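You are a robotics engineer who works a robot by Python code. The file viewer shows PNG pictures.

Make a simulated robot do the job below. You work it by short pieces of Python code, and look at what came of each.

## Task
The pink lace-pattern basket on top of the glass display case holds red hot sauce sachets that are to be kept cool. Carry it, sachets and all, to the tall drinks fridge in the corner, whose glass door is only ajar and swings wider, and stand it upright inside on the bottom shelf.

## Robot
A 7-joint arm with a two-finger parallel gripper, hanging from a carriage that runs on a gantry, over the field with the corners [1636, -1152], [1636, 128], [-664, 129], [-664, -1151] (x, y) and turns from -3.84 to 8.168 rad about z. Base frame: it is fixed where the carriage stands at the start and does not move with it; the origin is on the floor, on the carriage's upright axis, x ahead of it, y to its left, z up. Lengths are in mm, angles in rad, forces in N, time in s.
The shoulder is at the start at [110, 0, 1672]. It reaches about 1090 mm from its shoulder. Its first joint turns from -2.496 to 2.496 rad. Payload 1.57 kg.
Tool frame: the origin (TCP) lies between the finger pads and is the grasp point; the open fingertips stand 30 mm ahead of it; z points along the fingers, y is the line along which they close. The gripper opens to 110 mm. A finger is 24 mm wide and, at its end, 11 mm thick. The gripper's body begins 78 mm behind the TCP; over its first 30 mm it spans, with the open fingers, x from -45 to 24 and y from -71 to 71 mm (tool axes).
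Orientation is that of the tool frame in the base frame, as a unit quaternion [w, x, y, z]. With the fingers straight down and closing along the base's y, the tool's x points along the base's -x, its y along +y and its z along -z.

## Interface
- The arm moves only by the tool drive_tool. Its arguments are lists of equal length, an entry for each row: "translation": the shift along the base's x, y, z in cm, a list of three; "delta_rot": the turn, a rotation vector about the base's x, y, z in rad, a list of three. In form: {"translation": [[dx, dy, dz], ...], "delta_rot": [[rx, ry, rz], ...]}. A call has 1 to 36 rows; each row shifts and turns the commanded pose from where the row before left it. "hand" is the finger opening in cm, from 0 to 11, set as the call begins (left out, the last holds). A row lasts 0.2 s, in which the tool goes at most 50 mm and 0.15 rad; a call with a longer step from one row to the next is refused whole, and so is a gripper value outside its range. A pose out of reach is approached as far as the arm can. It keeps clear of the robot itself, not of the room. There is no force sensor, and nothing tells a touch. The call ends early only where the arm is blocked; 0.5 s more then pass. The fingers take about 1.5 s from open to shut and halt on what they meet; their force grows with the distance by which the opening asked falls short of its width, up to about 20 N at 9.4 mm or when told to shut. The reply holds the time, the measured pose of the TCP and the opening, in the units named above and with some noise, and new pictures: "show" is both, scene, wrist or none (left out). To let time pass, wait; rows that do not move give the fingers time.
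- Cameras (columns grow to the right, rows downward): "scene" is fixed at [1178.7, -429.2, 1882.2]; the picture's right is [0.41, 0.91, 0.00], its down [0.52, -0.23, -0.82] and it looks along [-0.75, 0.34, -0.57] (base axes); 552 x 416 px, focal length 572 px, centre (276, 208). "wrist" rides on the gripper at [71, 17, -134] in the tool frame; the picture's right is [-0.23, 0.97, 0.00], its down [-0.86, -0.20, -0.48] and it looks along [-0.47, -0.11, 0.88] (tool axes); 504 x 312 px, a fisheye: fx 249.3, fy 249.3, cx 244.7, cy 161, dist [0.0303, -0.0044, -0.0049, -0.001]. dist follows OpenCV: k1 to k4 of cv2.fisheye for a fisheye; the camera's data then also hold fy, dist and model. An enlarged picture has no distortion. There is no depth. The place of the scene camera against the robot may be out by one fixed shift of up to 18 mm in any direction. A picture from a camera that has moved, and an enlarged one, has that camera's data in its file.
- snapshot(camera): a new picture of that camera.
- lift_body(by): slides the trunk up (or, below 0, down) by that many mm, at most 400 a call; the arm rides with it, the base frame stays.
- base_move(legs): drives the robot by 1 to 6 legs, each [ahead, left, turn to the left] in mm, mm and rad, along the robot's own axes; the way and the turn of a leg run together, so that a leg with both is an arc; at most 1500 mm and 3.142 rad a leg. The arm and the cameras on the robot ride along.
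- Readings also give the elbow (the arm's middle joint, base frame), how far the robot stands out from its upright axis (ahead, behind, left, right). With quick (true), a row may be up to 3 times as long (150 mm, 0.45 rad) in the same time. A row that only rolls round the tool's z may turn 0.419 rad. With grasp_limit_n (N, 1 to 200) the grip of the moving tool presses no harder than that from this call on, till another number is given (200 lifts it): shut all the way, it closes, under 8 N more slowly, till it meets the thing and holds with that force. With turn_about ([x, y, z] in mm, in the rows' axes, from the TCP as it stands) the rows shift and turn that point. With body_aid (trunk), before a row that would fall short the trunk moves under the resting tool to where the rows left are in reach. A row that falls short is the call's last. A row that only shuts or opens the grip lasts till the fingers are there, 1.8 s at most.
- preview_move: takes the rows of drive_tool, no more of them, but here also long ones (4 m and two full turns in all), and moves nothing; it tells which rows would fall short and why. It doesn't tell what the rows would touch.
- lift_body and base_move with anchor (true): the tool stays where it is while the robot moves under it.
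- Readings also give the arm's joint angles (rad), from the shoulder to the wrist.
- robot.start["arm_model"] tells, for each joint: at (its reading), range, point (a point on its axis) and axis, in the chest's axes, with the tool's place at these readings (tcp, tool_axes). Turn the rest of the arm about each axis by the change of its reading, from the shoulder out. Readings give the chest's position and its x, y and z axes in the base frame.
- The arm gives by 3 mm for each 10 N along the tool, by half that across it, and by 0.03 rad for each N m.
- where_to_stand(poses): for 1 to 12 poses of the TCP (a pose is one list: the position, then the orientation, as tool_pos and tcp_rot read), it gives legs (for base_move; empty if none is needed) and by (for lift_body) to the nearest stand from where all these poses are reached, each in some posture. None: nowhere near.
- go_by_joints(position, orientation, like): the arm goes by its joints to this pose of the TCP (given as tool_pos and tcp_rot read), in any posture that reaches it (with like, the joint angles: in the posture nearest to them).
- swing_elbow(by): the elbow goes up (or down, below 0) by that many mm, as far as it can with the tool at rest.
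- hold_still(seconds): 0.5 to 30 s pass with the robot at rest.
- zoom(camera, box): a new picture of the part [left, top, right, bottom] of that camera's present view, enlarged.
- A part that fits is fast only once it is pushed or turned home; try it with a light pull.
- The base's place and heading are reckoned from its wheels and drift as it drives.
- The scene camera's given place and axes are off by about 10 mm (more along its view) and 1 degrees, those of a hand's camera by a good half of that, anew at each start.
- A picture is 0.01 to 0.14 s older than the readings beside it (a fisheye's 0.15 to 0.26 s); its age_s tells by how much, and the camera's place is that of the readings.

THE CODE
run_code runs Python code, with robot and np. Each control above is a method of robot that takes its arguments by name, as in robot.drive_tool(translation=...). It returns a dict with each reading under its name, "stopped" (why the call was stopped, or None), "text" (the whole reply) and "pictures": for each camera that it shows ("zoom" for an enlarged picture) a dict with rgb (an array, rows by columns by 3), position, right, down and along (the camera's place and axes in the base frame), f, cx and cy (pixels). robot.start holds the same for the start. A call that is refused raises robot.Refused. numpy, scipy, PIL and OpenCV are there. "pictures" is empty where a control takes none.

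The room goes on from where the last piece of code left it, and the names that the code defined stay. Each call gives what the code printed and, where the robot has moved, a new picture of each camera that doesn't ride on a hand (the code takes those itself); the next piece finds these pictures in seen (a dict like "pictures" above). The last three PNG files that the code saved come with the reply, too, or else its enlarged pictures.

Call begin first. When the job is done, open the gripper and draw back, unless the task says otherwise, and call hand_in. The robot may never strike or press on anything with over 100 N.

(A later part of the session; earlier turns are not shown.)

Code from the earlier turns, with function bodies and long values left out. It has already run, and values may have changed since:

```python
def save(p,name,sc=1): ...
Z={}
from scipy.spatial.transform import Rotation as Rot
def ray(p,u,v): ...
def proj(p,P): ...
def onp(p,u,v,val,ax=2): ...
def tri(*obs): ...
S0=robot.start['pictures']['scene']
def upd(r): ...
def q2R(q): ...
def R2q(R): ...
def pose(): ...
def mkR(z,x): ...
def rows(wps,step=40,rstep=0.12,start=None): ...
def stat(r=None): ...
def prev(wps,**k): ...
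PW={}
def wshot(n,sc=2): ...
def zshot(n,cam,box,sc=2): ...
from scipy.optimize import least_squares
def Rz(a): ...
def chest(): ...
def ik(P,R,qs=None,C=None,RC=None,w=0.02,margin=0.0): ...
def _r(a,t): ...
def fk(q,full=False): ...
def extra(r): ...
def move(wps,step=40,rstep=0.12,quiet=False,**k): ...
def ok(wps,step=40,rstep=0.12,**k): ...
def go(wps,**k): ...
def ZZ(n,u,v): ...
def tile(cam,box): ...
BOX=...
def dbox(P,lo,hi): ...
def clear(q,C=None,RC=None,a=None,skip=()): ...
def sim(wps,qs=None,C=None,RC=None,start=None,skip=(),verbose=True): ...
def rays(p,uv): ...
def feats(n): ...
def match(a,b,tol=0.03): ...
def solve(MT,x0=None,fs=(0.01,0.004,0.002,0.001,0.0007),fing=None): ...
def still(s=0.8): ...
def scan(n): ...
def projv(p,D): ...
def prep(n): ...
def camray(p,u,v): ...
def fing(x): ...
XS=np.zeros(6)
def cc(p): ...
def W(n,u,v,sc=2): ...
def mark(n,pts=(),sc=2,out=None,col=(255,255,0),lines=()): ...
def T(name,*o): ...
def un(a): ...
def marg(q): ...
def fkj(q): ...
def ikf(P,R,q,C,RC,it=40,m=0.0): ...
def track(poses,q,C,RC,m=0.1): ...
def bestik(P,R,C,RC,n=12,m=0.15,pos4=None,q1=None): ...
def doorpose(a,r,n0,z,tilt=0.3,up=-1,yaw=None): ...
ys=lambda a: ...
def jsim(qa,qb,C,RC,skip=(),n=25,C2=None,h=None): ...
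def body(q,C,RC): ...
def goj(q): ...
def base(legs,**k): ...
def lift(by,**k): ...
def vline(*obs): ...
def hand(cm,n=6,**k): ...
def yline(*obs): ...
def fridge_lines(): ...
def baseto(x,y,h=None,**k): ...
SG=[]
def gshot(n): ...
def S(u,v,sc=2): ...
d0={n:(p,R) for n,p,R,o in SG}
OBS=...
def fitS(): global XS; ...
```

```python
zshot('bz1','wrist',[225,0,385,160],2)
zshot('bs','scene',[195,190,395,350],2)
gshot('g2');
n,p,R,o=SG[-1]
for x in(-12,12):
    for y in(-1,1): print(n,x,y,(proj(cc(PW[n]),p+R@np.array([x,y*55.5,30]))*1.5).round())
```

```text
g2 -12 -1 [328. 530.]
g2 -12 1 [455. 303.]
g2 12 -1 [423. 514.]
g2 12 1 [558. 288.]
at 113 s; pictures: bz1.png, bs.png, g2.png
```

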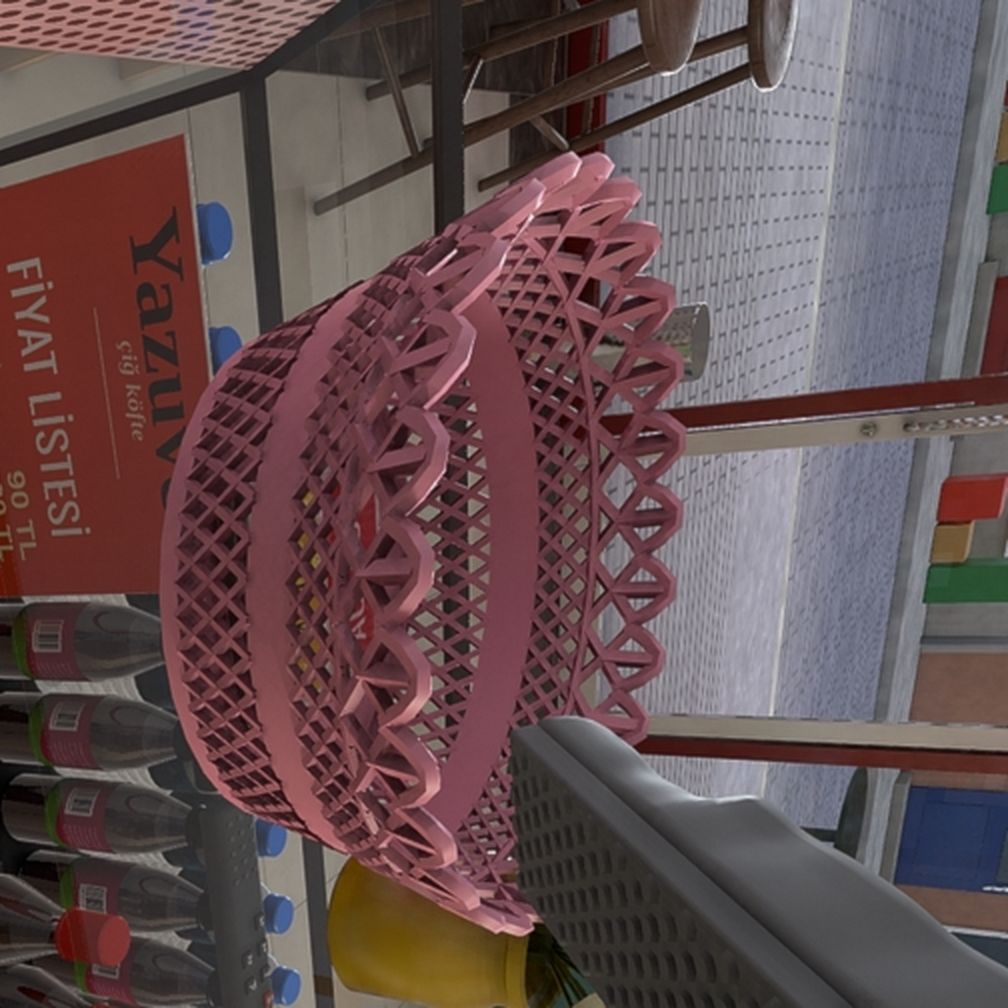

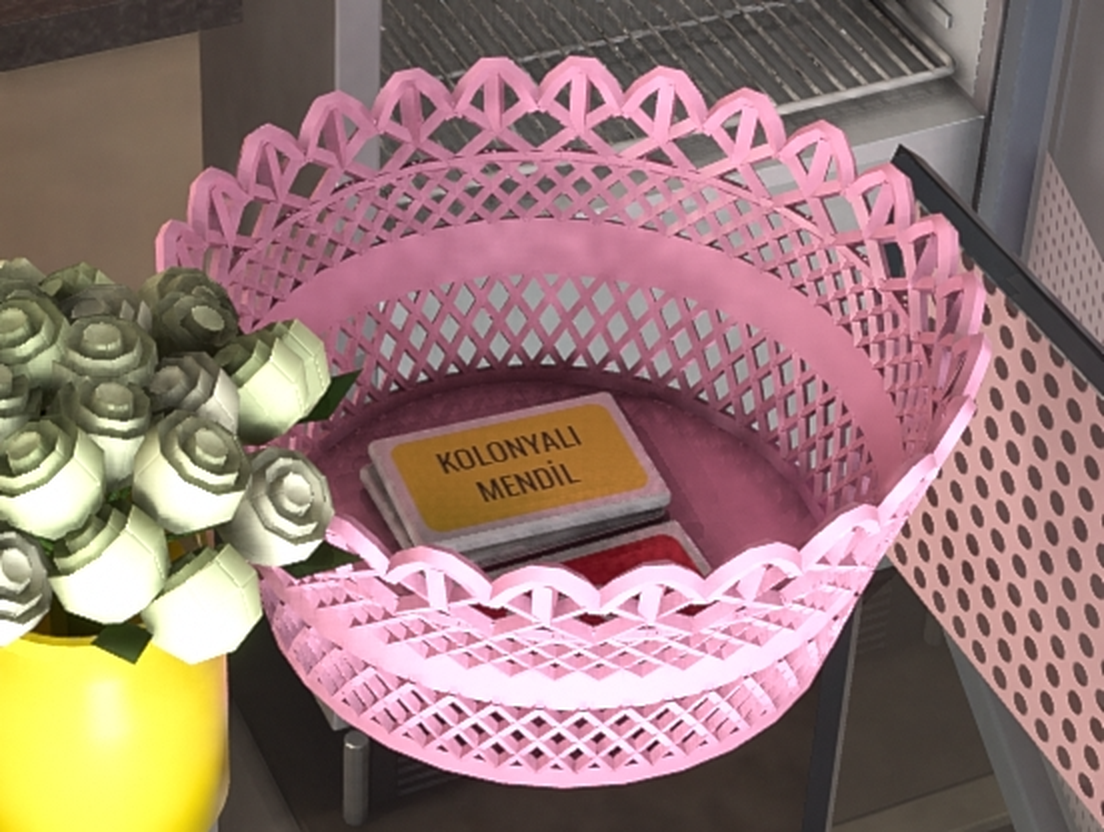

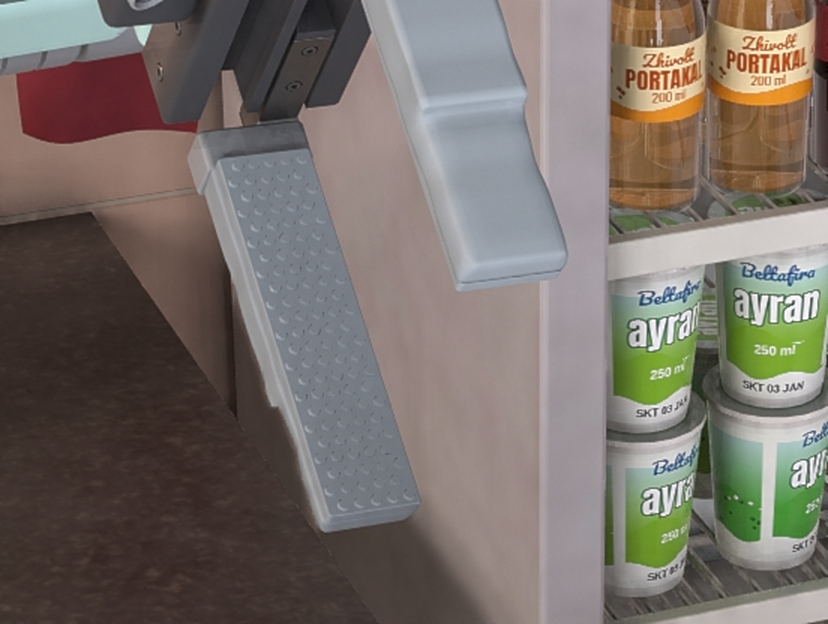

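```python
n,p,R,o=SG[-1]
for x,y,u,v in [(-12,-1,326,517),(12,-1,420,503),(-12,1,457,291),(12,1,563,281)]: OBS.append((PW[n],u/1.5,v/1.5,p+R@np.array([x,y*55.5,30]),1.5))
fitS()
RINGS={'rim':dict(bs=[(172,222),(212,168),(270,125),(338,92),(410,70),(497,58),(580,57),(666,68),(747,90),(825,122),(893,166),(944,218),(978,283),(860,507),(765,548),(655,565),(540,572),(425,552)],
 bz1=[(612,160),(640,187),(661,235),(674,295),(683,363),(686,438),(684,515),(677,592),(666,660),(650,730),(578,157),(541,188),(502,253),(470,340),(443,447),(430,572),(426,690),(436,785),(453,860)]),
'thin':dict(bs=[(300,207),(420,162),(540,151),(680,170),(800,228)],bz1=[(560,250),(590,370),(598,480),(590,600),(570,720)]),
'btop':dict(bs=[(330,275),(440,233),(570,218),(700,243),(830,315)],bz1=[(500,310),(530,400),(537,500),(530,620),(505,730)]),
'bbot':dict(bs=[(370,310),(540,274),(700,300),(830,400)],bz1=[(470,380),(490,480),(490,580),(470,680),(440,760)]),
'base':dict(bs=[(300,670),(400,750),(560,786),(700,760),(800,690)],bz1=[(215,375),(175,470),(162,580),(175,700),(215,780)])}
th=np.linspace(0,2*np.pi,721)
def circ(c,r,z): return np.c_[c[0]+r*np.cos(th),c[1]+r*np.sin(th),np.full(len(th),z)]
def cdist(o,d,P):
    w=P-o;w=w/np.linalg.norm(w,axis=1)[:,None];i=np.argmax(w@d);t=P[min(i+1,len(P)-1)]-P[max(i-1,0)];n=np.cross(t,d);n/=np.linalg.norm(n);return n@(P[i]-o)
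def fitrings(RINGS,x0):
    RY=[[ray(*W(n,u,v)) for n in R_ for u,v in R_[n]] for R_ in RINGS.values()]
    def res(x): return np.array([cdist(o,d,circ(x[:2],x[2+2*k],x[3+2*k])) for k,L in enumerate(RY) for o,d in L])
    s=least_squares(res,x0,loss='soft_l1',diff_step=1e-4);print(s.x[:2],'rms',np.std(s.fun));print(dict(zip(RINGS,s.x[2:].reshape(-1,2).round(1).tolist())));return s.x
BK=fitrings(RINGS,[680,-170,110,1430,100,1410,95,1390,90,1375,80,1335])
L=[circ(BK[:2],*rz)[::10] for rz in BK[2:].reshape(-1,2)]
mark('bz1',lines=L);mark('bs',lines=L)
print('pot',tri(W('bz1',340,935),S(413,700)))
```

```text
[  8.294  14.724  -0.369  11.839  -0.568 -26.215] 1.1774342070621817
[ 684.503 -164.74 ] rms 0.9039867749874066
{'rim': [100.0, 1434.1], 'thin': [92.1, 1409.0], 'btop': [84.6, 1390.9], 'bbot': [77.8, 1377.1], 'base': [73.1, 1340.7]}
pot (array([ 714.548, -302.209, 1332.655]), [3.2, 3.2])
at 113 s; pictures: bz1m.png, bsm.png
```

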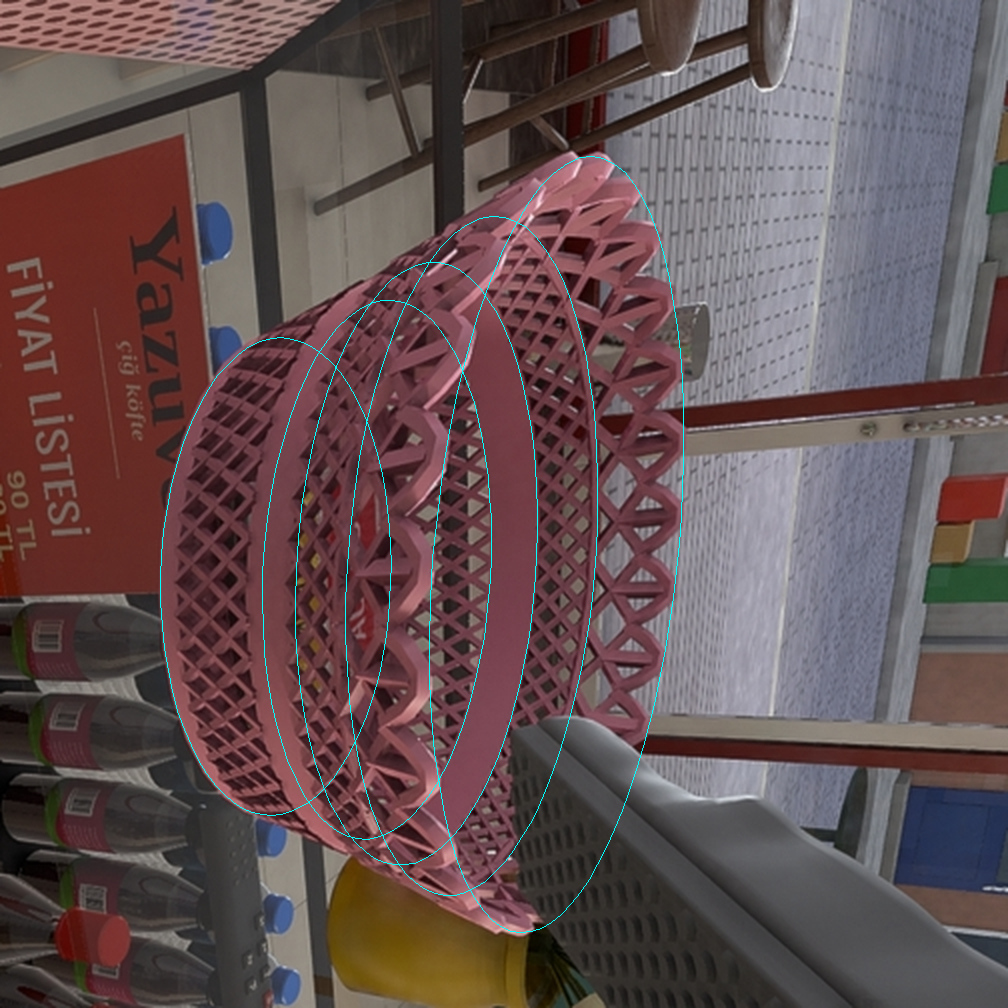

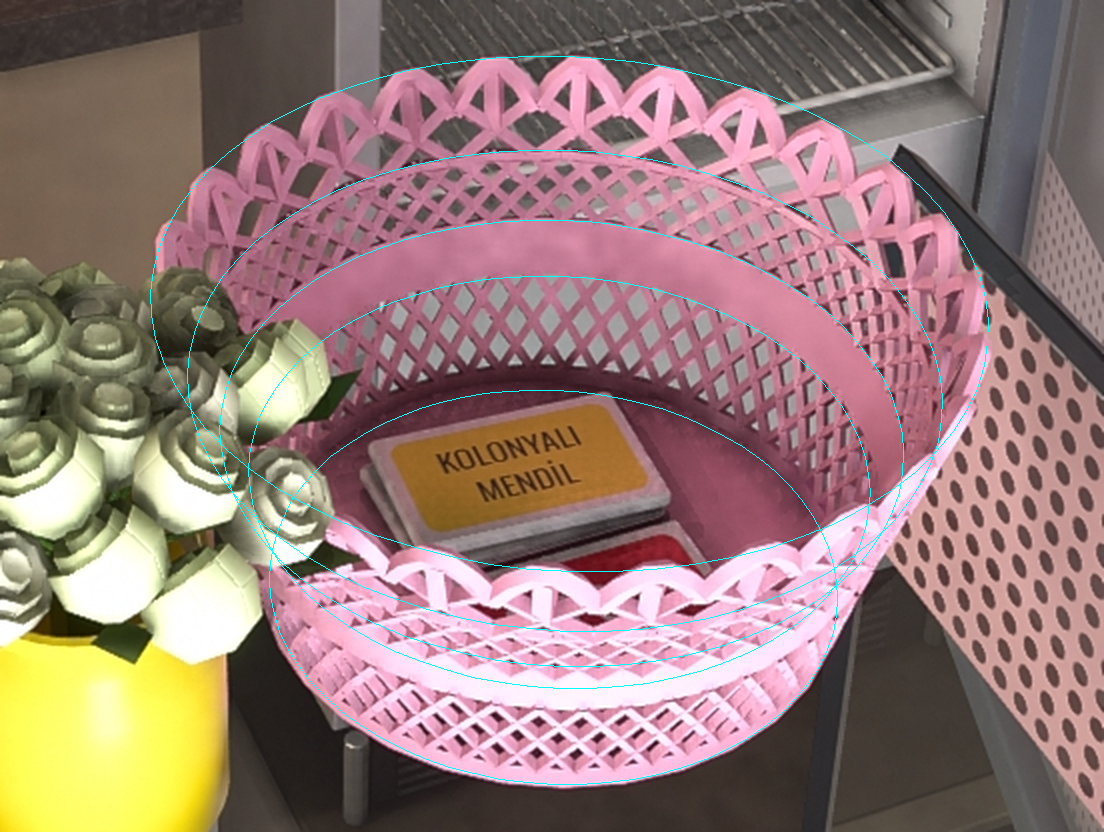

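```python
BC=np.array([684.5,-164.7]);TL=np.radians(19)
def gp(back,zt=1400,dx=0,dy=0,dz=0,tl=None):
    tl=TL if tl is None else tl
    zz=np.array([np.sin(tl),0,-np.cos(tl)]);r=88.3+(zt-1400)*0.35
    return np.array([BC[0]-r+dx,BC[1]+dy,zt+dz])-zz*back,mkR(zz,[0,1,0])
poses=[gp(80),gp(40),gp(0),gp(0,dz=20),gp(0,dz=25,dx=-20,dy=50),gp(0,dz=50,dx=-40,dy=150)]
for bx in range(-310,-190,15):
    C=np.array([bx,-160,1654.]);RC=np.eye(3);out=[]
    q=np.array([0,0.5,0,0.2,0,-0.65,1.57])
    for P,R in poses:
        q,e=ikf(P,R,q,C,RC);out.append((round(e),round(q[3],2),round(q[5],3)))
    print(bx,out)
```

```text
-310 [(0, np.float64(0.09), np.float64(-0.591)), (1, np.float64(0.0), np.float64(-0.505)), (14, np.float64(-0.0), np.float64(-0.477)), (17, np.float64(0.0), np.float64(-0.492)), (0, np.float64(0.0), np.float64(-0.498)), (0, np.float64(0.01), np.float64(-0.513))]
-295 [(0, np.float64(0.16), np.float64(-0.648)), (0, np.float64(0.14), np.float64(-0.605)), (0, np.float64(0.08), np.float64(-0.543)), (0, np.float64(0.07), np.float64(-0.543)), (0, np.float64(0.16), np.float64(-0.62)), (0, np.float64(0.17), np.float64(-0.643))]
-280 [(0, np.float64(0.21), np.float64(-0.681)), (0, np.float64(0.19), np.float64(-0.643)), (0, np.float64(0.16), np.float64(-0.598)), (0, np.float64(0.15), np.float64(-0.604)), (0, np.float64(0.21), np.float64(-0.653)), (0, np.float64(0.22), np.float64(-0.675))]
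-265 [(0, np.float64(0.19), np.float64(-0.669)), (0, np.float64(0.18), np.float64(-0.638)), (0, np.float64(0.16), np.float64(-0.603)), (0, np.float64(0.16), np.float64(-0.611)), (0, np.float64(0.19), np.float64(-0.643)), (0, np.float64(0.2), np.float64(-0.663))]
-250 [(0, np.float64(0.17), np.float64(-0.656)), (0, np.float64(0.16), np.float64(-0.627)), (0, np.float64(0.15), np.float64(-0.596)), (0, np.float64(0.15), np.float64(-0.605)), (0, np.float64(0.17), np.float64(-0.626)), (0, np.float64(0.18), np.float64(-0.646))]
-235 [(0, np.float64(0.17), np.float64(-0.658)), (0, np.float64(0.16), np.float64(-0.629)), (0, np.float64(0.15), np.float64(-0.598)), (0, np.float64(0.15), np.float64(-0.609)), (0, np.float64(0.17), np.float64(-0.625)), (0, np.float64(0.18), np.float64(-0.646))]
-220 [(0, np.float64(0.19), np.float64(-0.672)), (0, np.float64(0.18), np.float64(-0.641)), (0, np.float64(0.16), np.float64(-0.611)), (0, np.float64(0.17), np.float64(-0.623)), (0, np.float64(0.18), np.float64(-0.637)), (0, np.float64(0.19), np.float64(-0.658))]
-205 [(0, np.float64(0.19), np.float64(-0.677)), (0, np.float64(0.18), np.float64(-0.644)), (0, np.float64(0.16), np.float64(-0.612)), (0, np.float64(0.17), np.float64(-0.626)), (0, np.float64(0.2), np.float64(-0.654)), (0, np.float64(0.22), np.float64(-0.681))]
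at 113 s; pictures: none, as the robot has not moved
```

```python
del BOX['basket']
P,R=gp(82);R=gp(0,tl=np.radians(27))[1];print(P)
wp=[(P+[-114,0,0],R)]
sim(wp);hand(5.0,n=5)
go(wp,step=15,rstep=0.06);scan('b2');
```

```text
[ 569.503 -164.7   1477.533]
sim: maxerr 0.1 q [ 0.264  0.464 -0.201  0.276 -0.138 -0.678  1.598] {'wall': 832, 'counter': 487, 'case': 91, 'fridge': 287, 'door': 626}
  >> ["joints allow a turn about the tool's z of: [1.92, -4.887]"]
opening 49.8
  >> ["joints allow a turn about the tool's z of: [1.745, -4.538]"]
t 117.9 pos [ 456.2 -164.3 1477.1] z [ 0.45   0.001 -0.893] x [-0.     1.     0.001] open 49.8 
  q [-0.37, 0.471, 0.3, 0.253, 0.195, -0.661, 1.491] elb [149.6, -147.7, 1604.3] base [-398.4, -157.9, 0.001] chest [-398.3, -158.4, 1655.6] stopped None
  err [ 0.7  0.4 -0.4] [0.001 0.005 0.   ]
at 119 s; pictures: scene, b2.png
```

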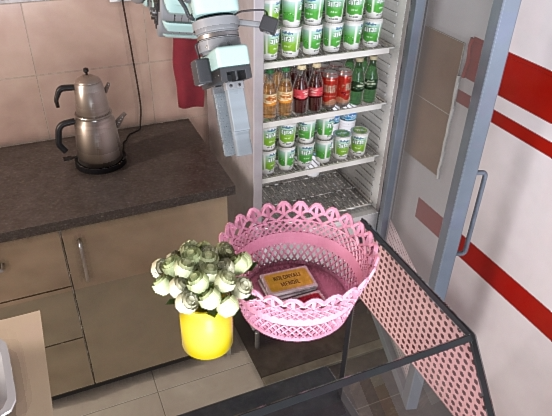

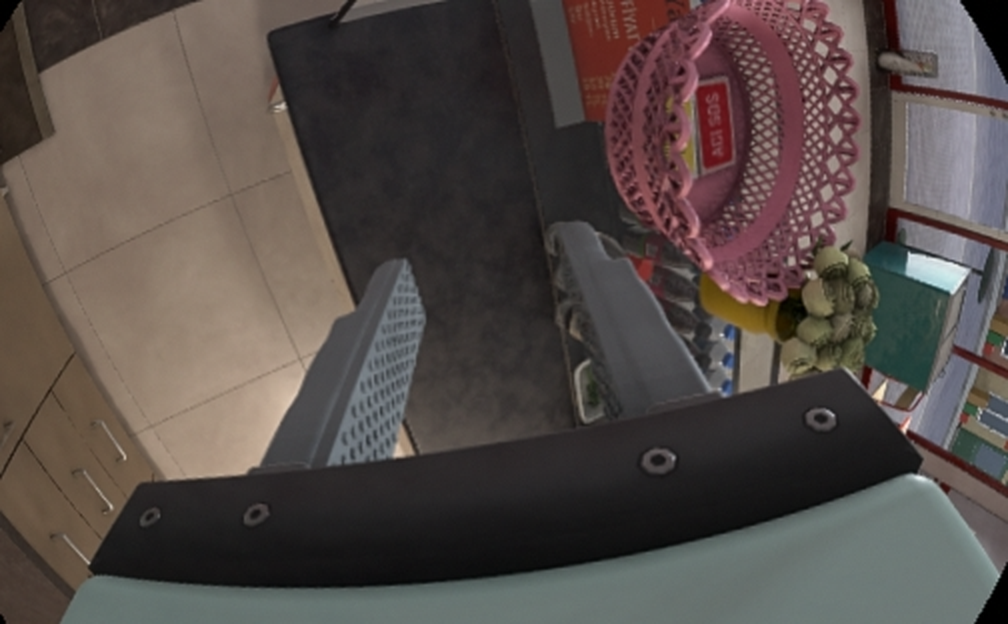

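```python
mark('b2',lines=L)
base([[112,0,0]]);scan('b3');mark('b3',lines=L)
zshot('bs2','scene',[170,90,400,350],2);p,R=pose()
mark('bs2',pts=[p+R@np.array([x,y*25.5,30]) for x in(-12,12) for y in(-1,1)],lines=L[:1])
```

```text
t 120.1 pos [ 565.8 -162.8 1477.1] z [ 0.451  0.    -0.892] x [-0.001  1.    -0.   ] open 49.8 
  q [-0.37, 0.473, 0.3, 0.253, 0.194, -0.661, 1.491] elb [259.1, -146.2, 1604.3] base [-287.4, -162.5, 0.002] chest [-289.8, -157.2, 1656.9] stopped None
at 121 s; pictures: scene, b3m.png, bs2.png, bs2m.png
```

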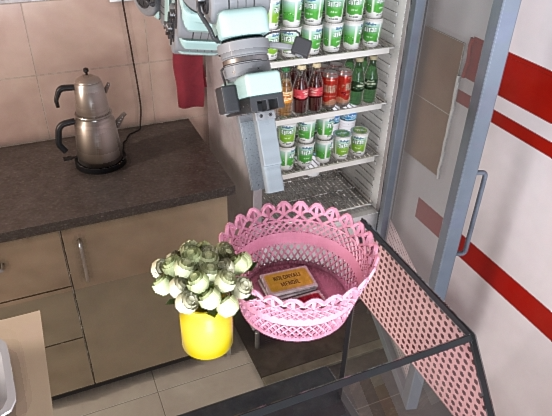

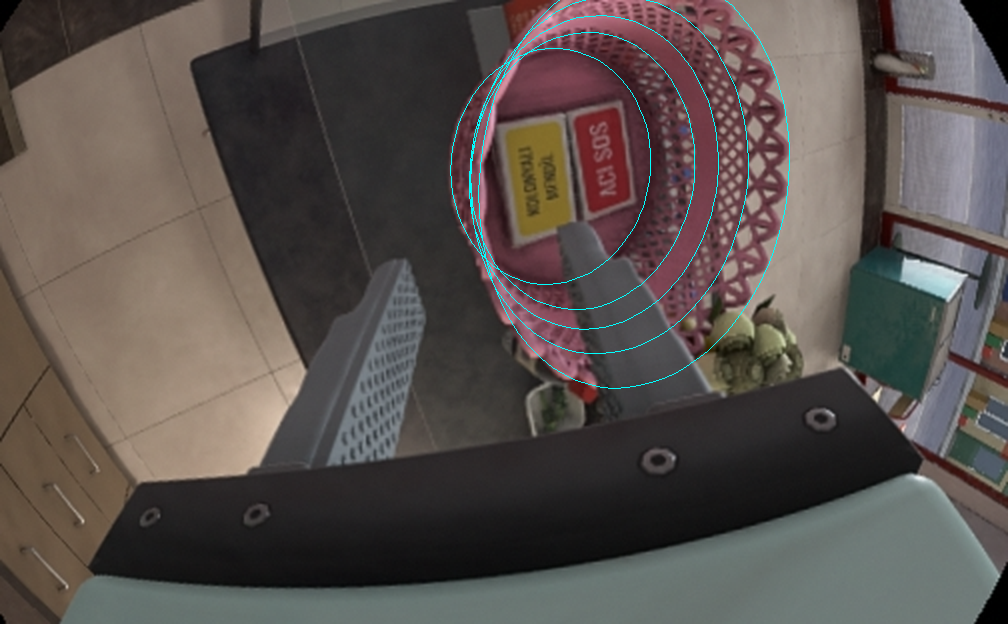

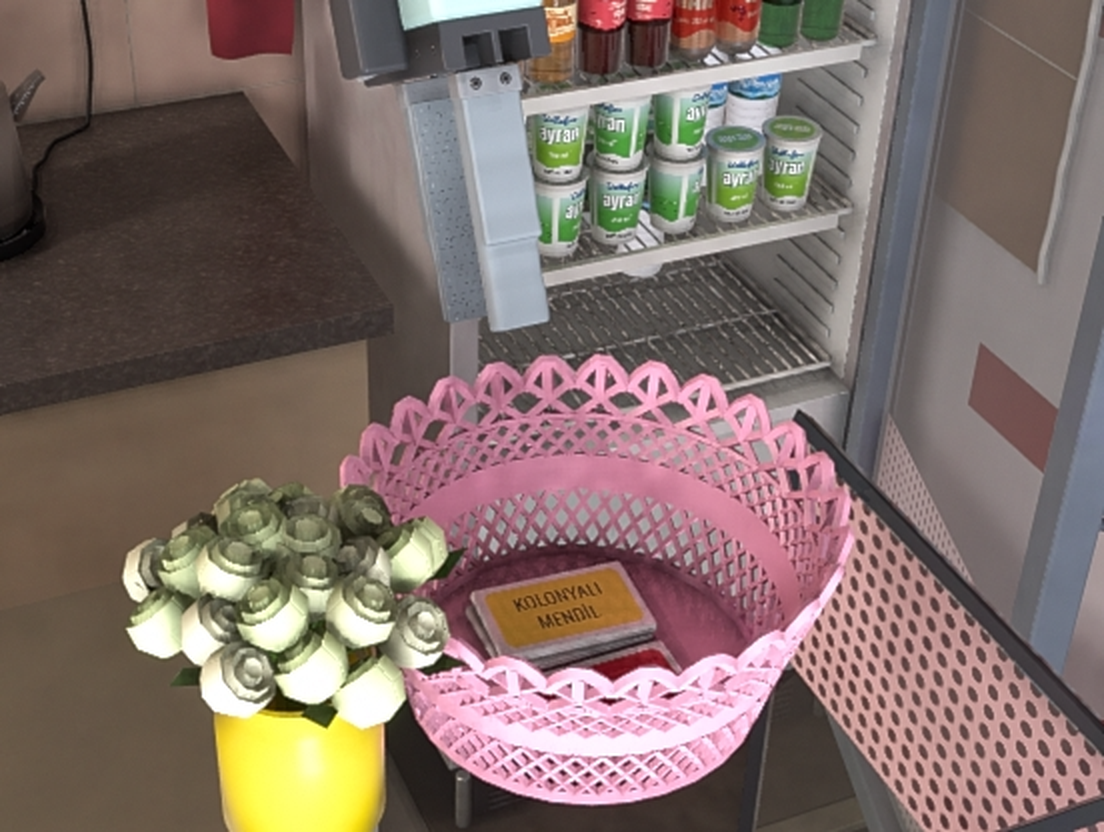

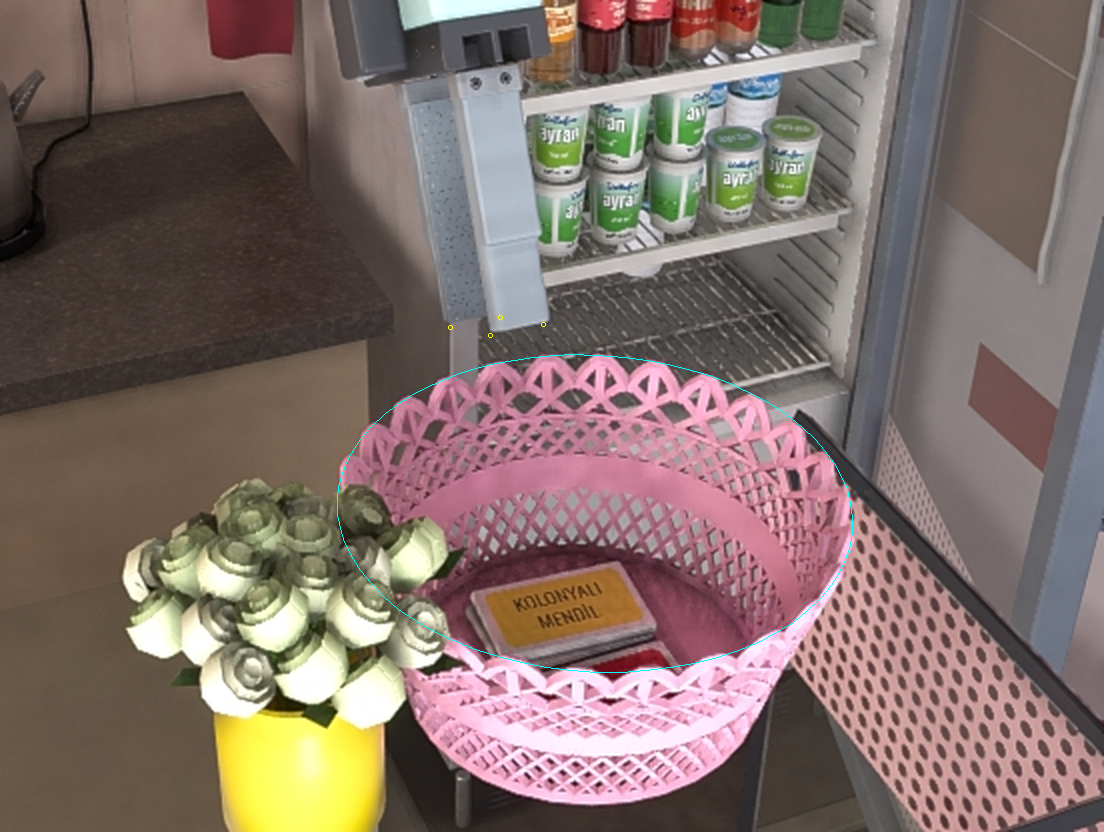

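```python
wp=[(gp(55)[0],gp(0,tl=np.radians(22))[1]),gp(25),gp(0)]
sim(wp)
r=go(wp,step=10,rstep=0.04)
if r:
    still(0.6);wshot('b4');zshot('bs3','scene',[190,130,390,340],2)
```

```text
sim: maxerr 0 q [-0.139  0.531  0.108  0.103  0.019 -0.557  1.504] {'wall': 825, 'counter': 611, 'case': 12, 'fridge': 331, 'door': 614}
  >> ["joints allow a turn about the tool's z of: [1.571, -4.538]"]
t 123.9 pos [ 592.5 -164.8 1399.5] z [ 0.322  0.001 -0.947] x [0.001 1.    0.002] open 49.8 
  q [-0.279, 0.548, 0.201, 0.073, 0.01, -0.536, 1.452] elb [287.7, -138.3, 1625.3] base [-286.9, -162.6, 0.002] chest [-289.8, -157.5, 1658.2] stopped None
  err [-3.7 -0.1 -0.5] [ 0.002  0.003 -0.001]
at 125 s; pictures: scene, b4.png, bs3.png
```

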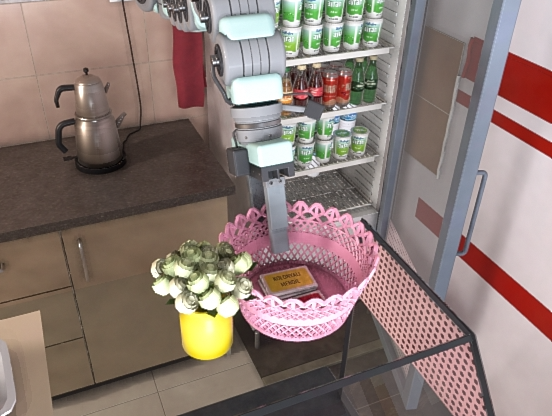

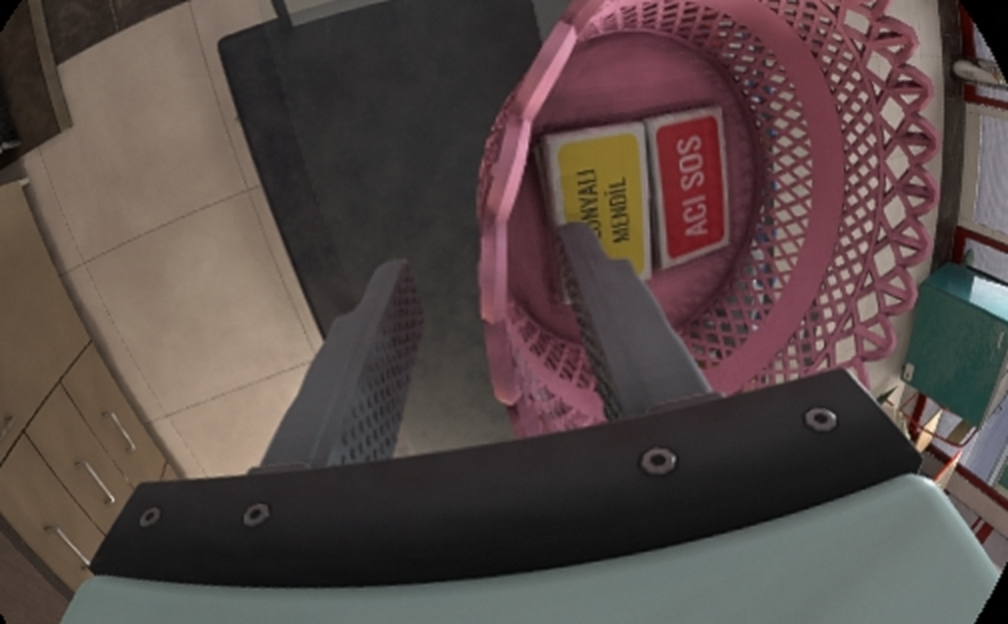

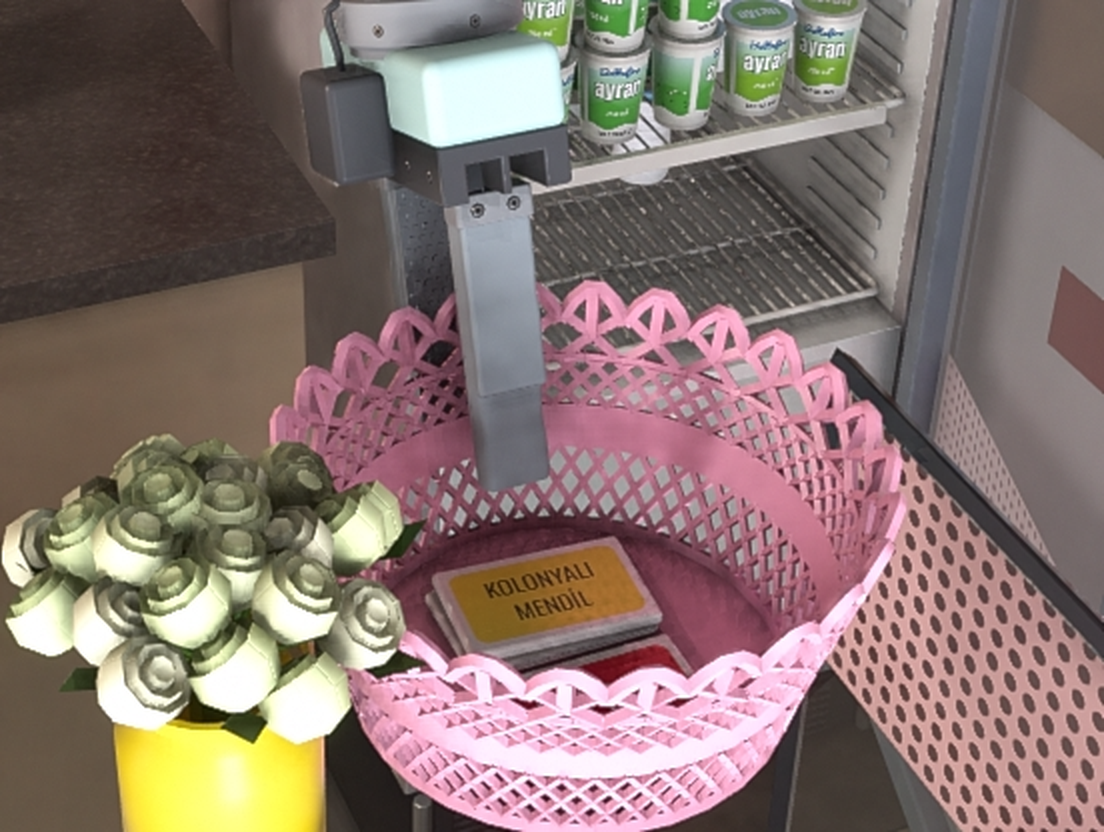

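```python
def intool(n,u,v,val=0,ax=0,sc=2):
    p,R=pose();o,d=ray(*W(n,u,v,sc));o=R.T@(o-p);d=R.T@d;return o+d*(val-o[ax])/d[ax]
for uv in ((493,315),(503,395)): print([intool('b4',*uv,val=x).round(1) for x in(-12,0,12)])
go([gp(0,dx=-1)],step=5);hand(1.8,n=6);still(0.5);wshot('b5');zshot('bz5','wrist',[190,70,320,200],1.6);
```

```text
[array([-12. ,  -1.2,  21.3]), array([ 0. ,  1.3, -2. ]), array([ 12. ,   3.7, -25.3])]
[array([-12. ,   1. , -23.4]), array([  0. ,   3.1, -39.6]), array([ 12. ,   5.2, -55.8])]
  >> ["joints allow a turn about the tool's z of: [1.571, -4.538]"]
t 125.3 pos [ 595.5 -164.5 1399.9] z [ 0.326 -0.    -0.945] x [0.001 1.    0.   ] open 49.8 
  q [-0.271, 0.555, 0.195, 0.065, 0.003, -0.527, 1.452] elb [289.1, -140.5, 1632.4] base [-286.9, -162.5, 0.002] chest [-289.7, -157.4, 1658.3] stopped None
  err [ 0.3  0.2 -0.1] [ 0.    -0.001 -0.001]
  >> ["joints allow a turn about the tool's z of: [1.571, -4.538]"]
opening 17.9
at 128 s; pictures: scene, b5.png, bz5.png
```

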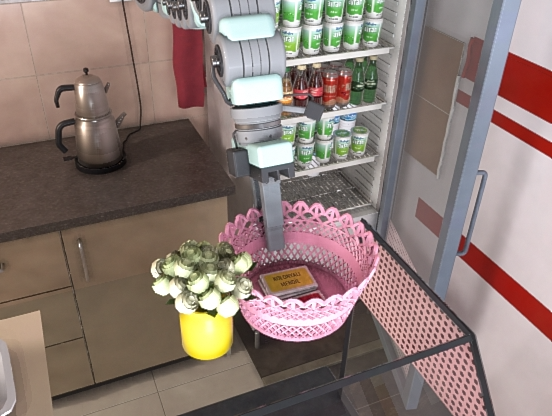

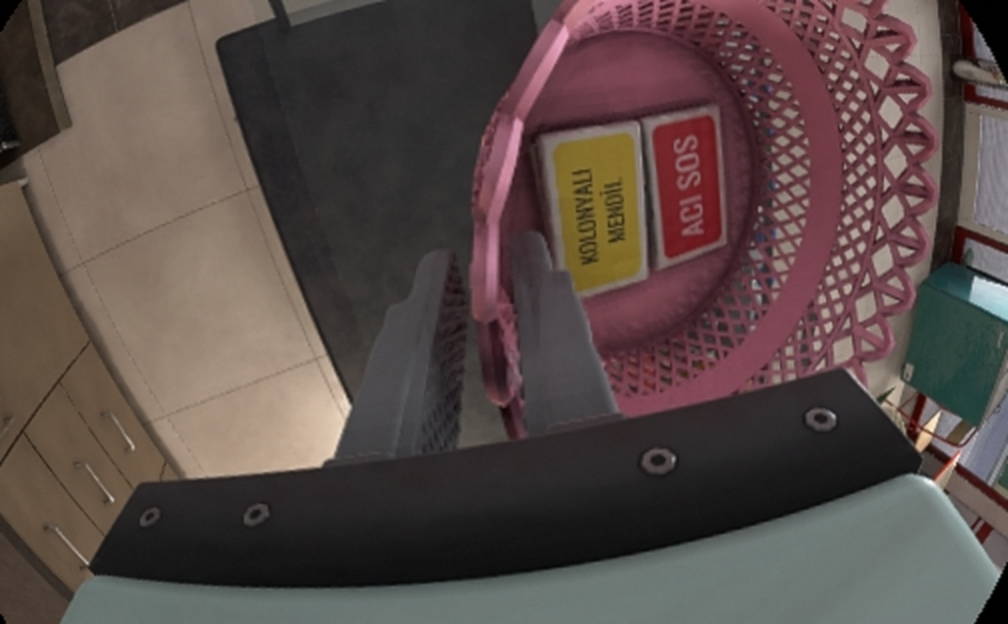

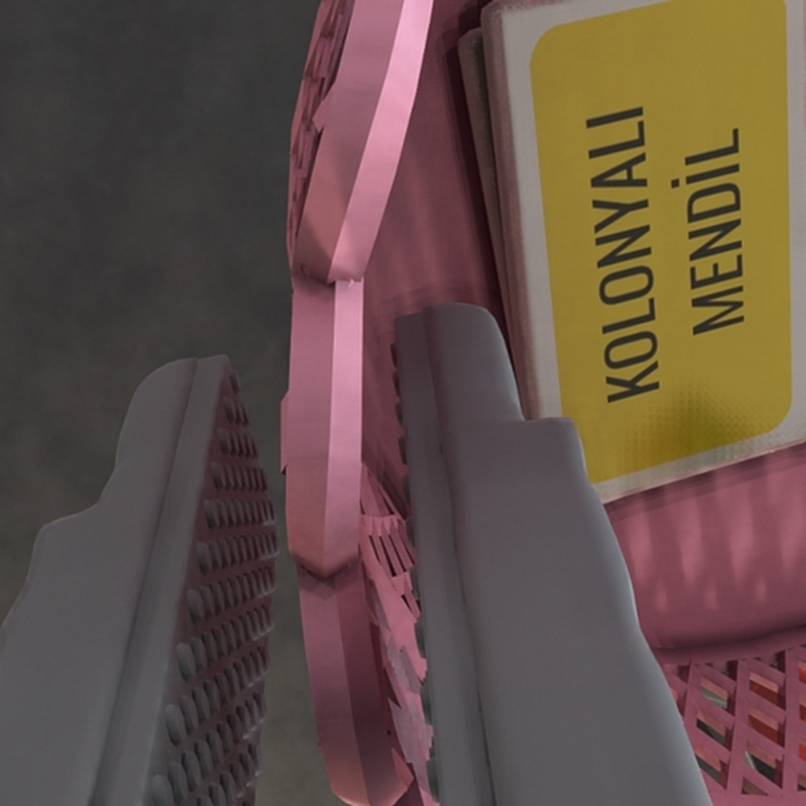

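```python
hand(0,n=7);still(0.6);stat();wshot('b6');zshot('bs4','scene',[190,130,390,350],2);
```

```text
>> ["joints allow a turn about the tool's z of: [1.571, -4.538]"]
opening 7.4
t 130.6 pos [ 595.2 -164.4 1399.6] z [ 0.324  0.003 -0.946] x [0.001 1.    0.003] open 7.4 
  q [-0.267, 0.557, 0.194, 0.061, 0.002, -0.527, 1.454] elb [289.8, -139.1, 1633.3] base [-286.9, -162.5, 0.002] chest [-289.7, -157.4, 1658.3] stopped None
at 131 s; pictures: scene, b6.png, bs4.png
```

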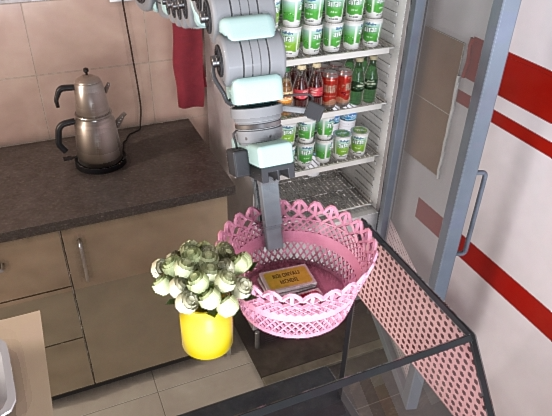

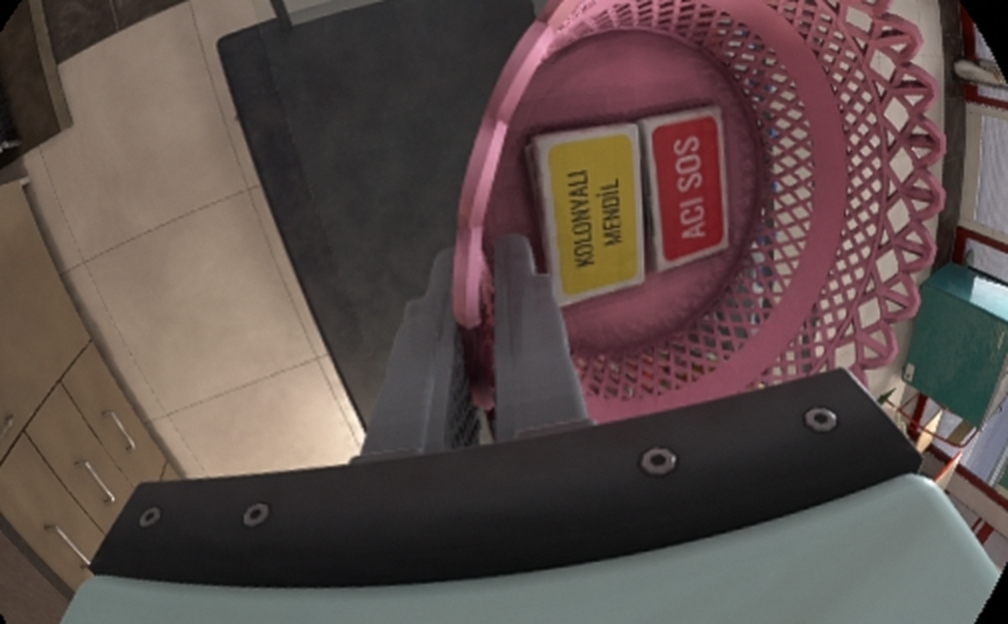

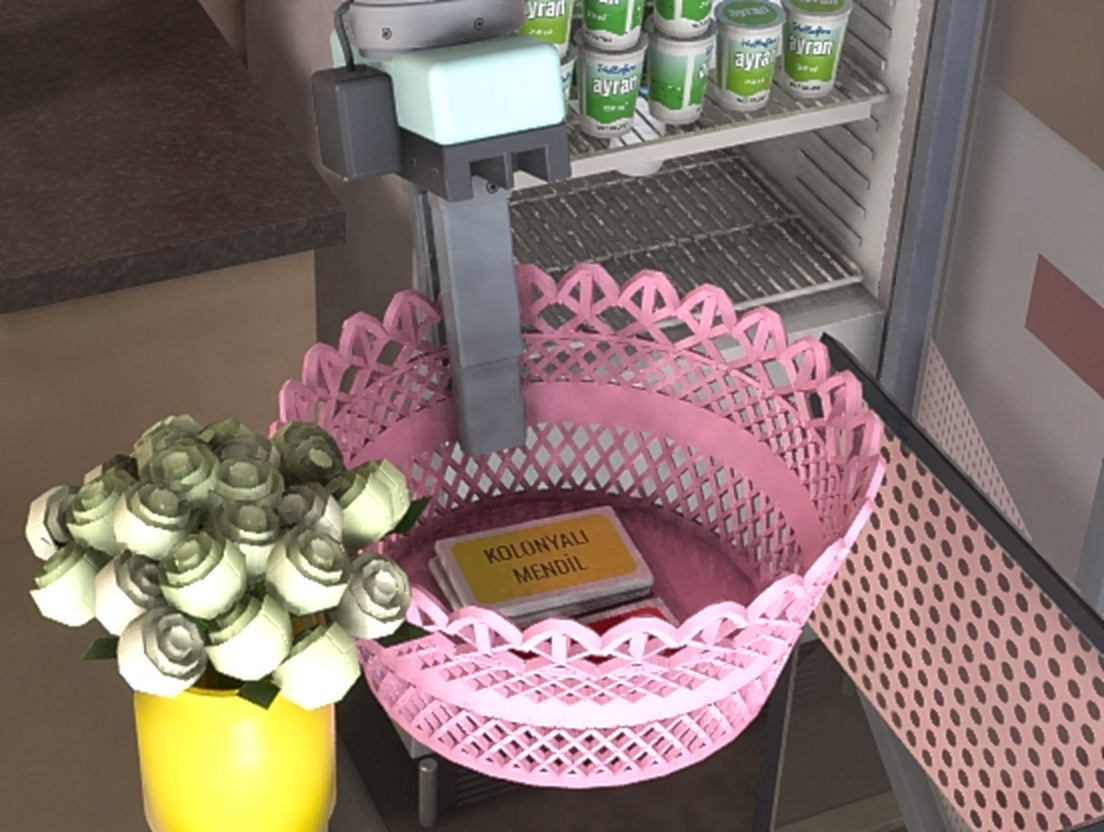

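```python
p0,R0=pose()
wp=[(p0+[-2,3,6],None),(p0+[-8,14,13],None),(p0+[-20,45,18],None),(p0+[-25,70,32],None)]
sim(wp)
r=go(wp,step=7)
still(0.8);wshot('b7');zshot('bs5','scene',[190,130,450,350],2);
```

```text
sim: maxerr 0 q [-0.547  0.556  0.308  0.096 -0.033 -0.569  1.494] {'wall': 770, 'counter': 618, 'case': 17, 'fridge': 331, 'door': 558}
  >> ["joints allow a turn about the tool's z of: [1.396, -4.712]"]
t 133.9 pos [ 570.5  -95.7 1432.4] z [ 0.325  0.001 -0.946] x [0.001 1.    0.002] open 7.4 
  q [-0.532, 0.55, 0.3, 0.105, -0.023, -0.574, 1.496] elb [271.4, -79.4, 1639.9] base [-286.9, -162.5, 0.002] chest [-288.9, -157.3, 1659.8] stopped None
  err [ 0.3 -1.3  0.8] None
at 135 s; pictures: scene, b7.png, bs5.png
```

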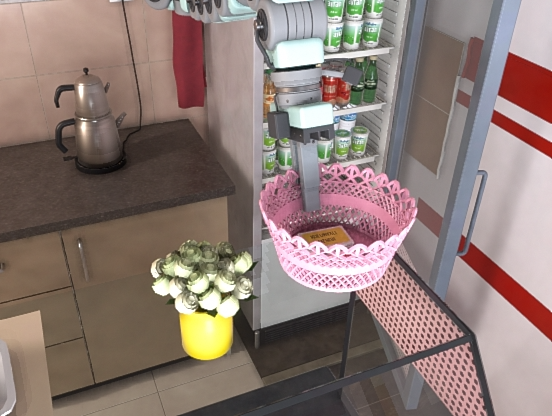

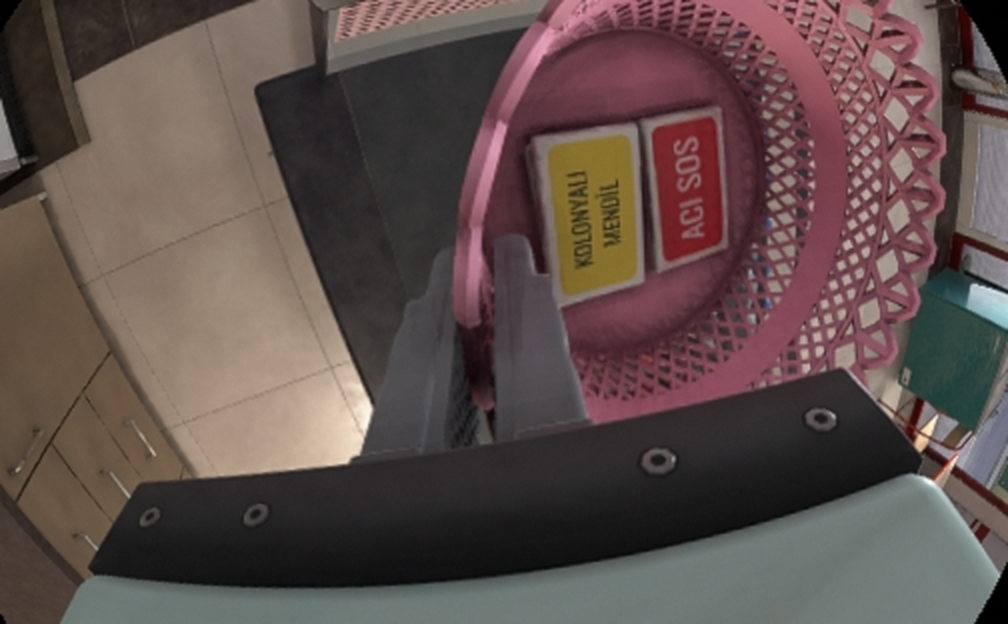

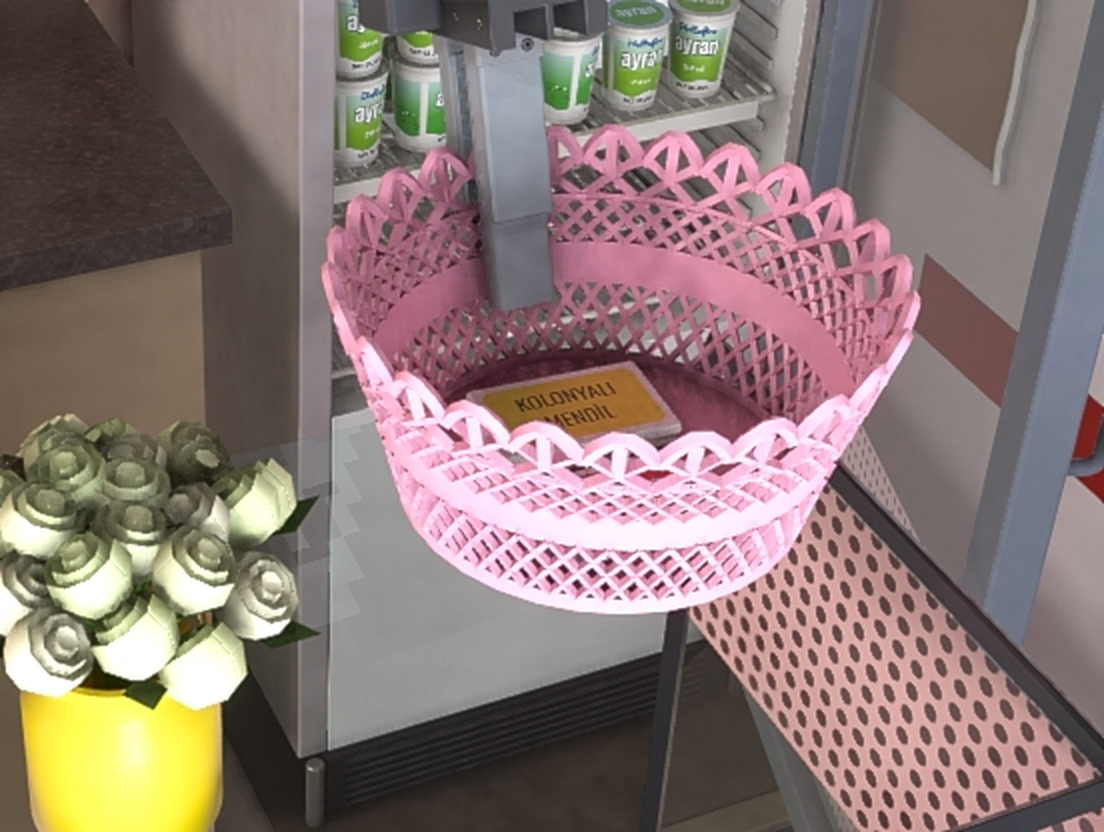

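```python
PR=BK[2:].reshape(-1,2).copy();ZB=1339.0;PR[:,1]-=ZB   # r, height over the basket's foot
def ringsat(c,Rb,k,st=1): return (np.c_[PR[k,0]*np.cos(th),PR[k,0]*np.sin(th),np.full(len(th),PR[k,1])]@Rb.T+c)[::st]
def fitpose(obs,c0,tilt=True):
    RY=[(k,)+ray(*W(n,u,v)) for n,k,L_ in obs for u,v in L_]
    def res(x):
        Rb=Rot.from_rotvec([x[3]/100,x[4]/100,0]).as_matrix() if tilt else np.eye(3);P={k:ringsat(x[:3],Rb,k) for k in range(5)}
        return np.array([cdist(o,d,P[k]) for k,o,d in RY]+[x[3]*0.01,x[4]*0.01])
    s=least_squares(res,np.r_[c0,0.01,0.01],loss='soft_l1',x_scale=1,jac='3-point',diff_step=None);x=s.x
    print('centre',x[:3],'tilt deg',np.degrees(x[3:]/100),'rms',np.std(s.fun));return x[:3],Rot.from_rotvec([x[3]/100,x[4]/100,0]).as_matrix()
obs=[('bs5',0,[(323,268),(330,232),(352,198),(390,168),(440,148),(560,127),(618,125),(680,131),(737,143),(793,164),(843,191),(882,222),(908,258),(920,298),(760,436),(690,438),(615,436),(540,426),(467,407)]),
('bs5',4,[(400,497),(450,565),(530,603),(610,613),(700,600),(780,545)]),
('b7',0,[(918,38),(935,85),(945,140),(944,198),(936,258),(918,312),(893,355),(497,125),(470,215),(465,300),(540,35)])]
p,R=pose();cb,Rb=fitpose(obs,p+[90,0,-58])
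CB_T=R.T@(cb-p);UP_T=R.T@Rb[:,2];print(cb-p,CB_T,UP_T,np.degrees(np.arctan2(UP_T[1],-UP_T[2])))
mark('b7',lines=[ringsat(cb,Rb,k,10) for k in range(5)]);mark('bs5',lines=[ringsat(cb,Rb,k,10) for k in (0,4)])
```

```text
centre [ 658.299  -97.585 1373.309] tilt deg [-0.004 -0.931] rms 0.834185366129625
[ 87.699  -1.785 -59.191] [-1.882 63.824 84.385] [ 0.003  0.308 -0.951] 17.953607641931146
at 135 s; pictures: b7m.png, bs5m.png
```

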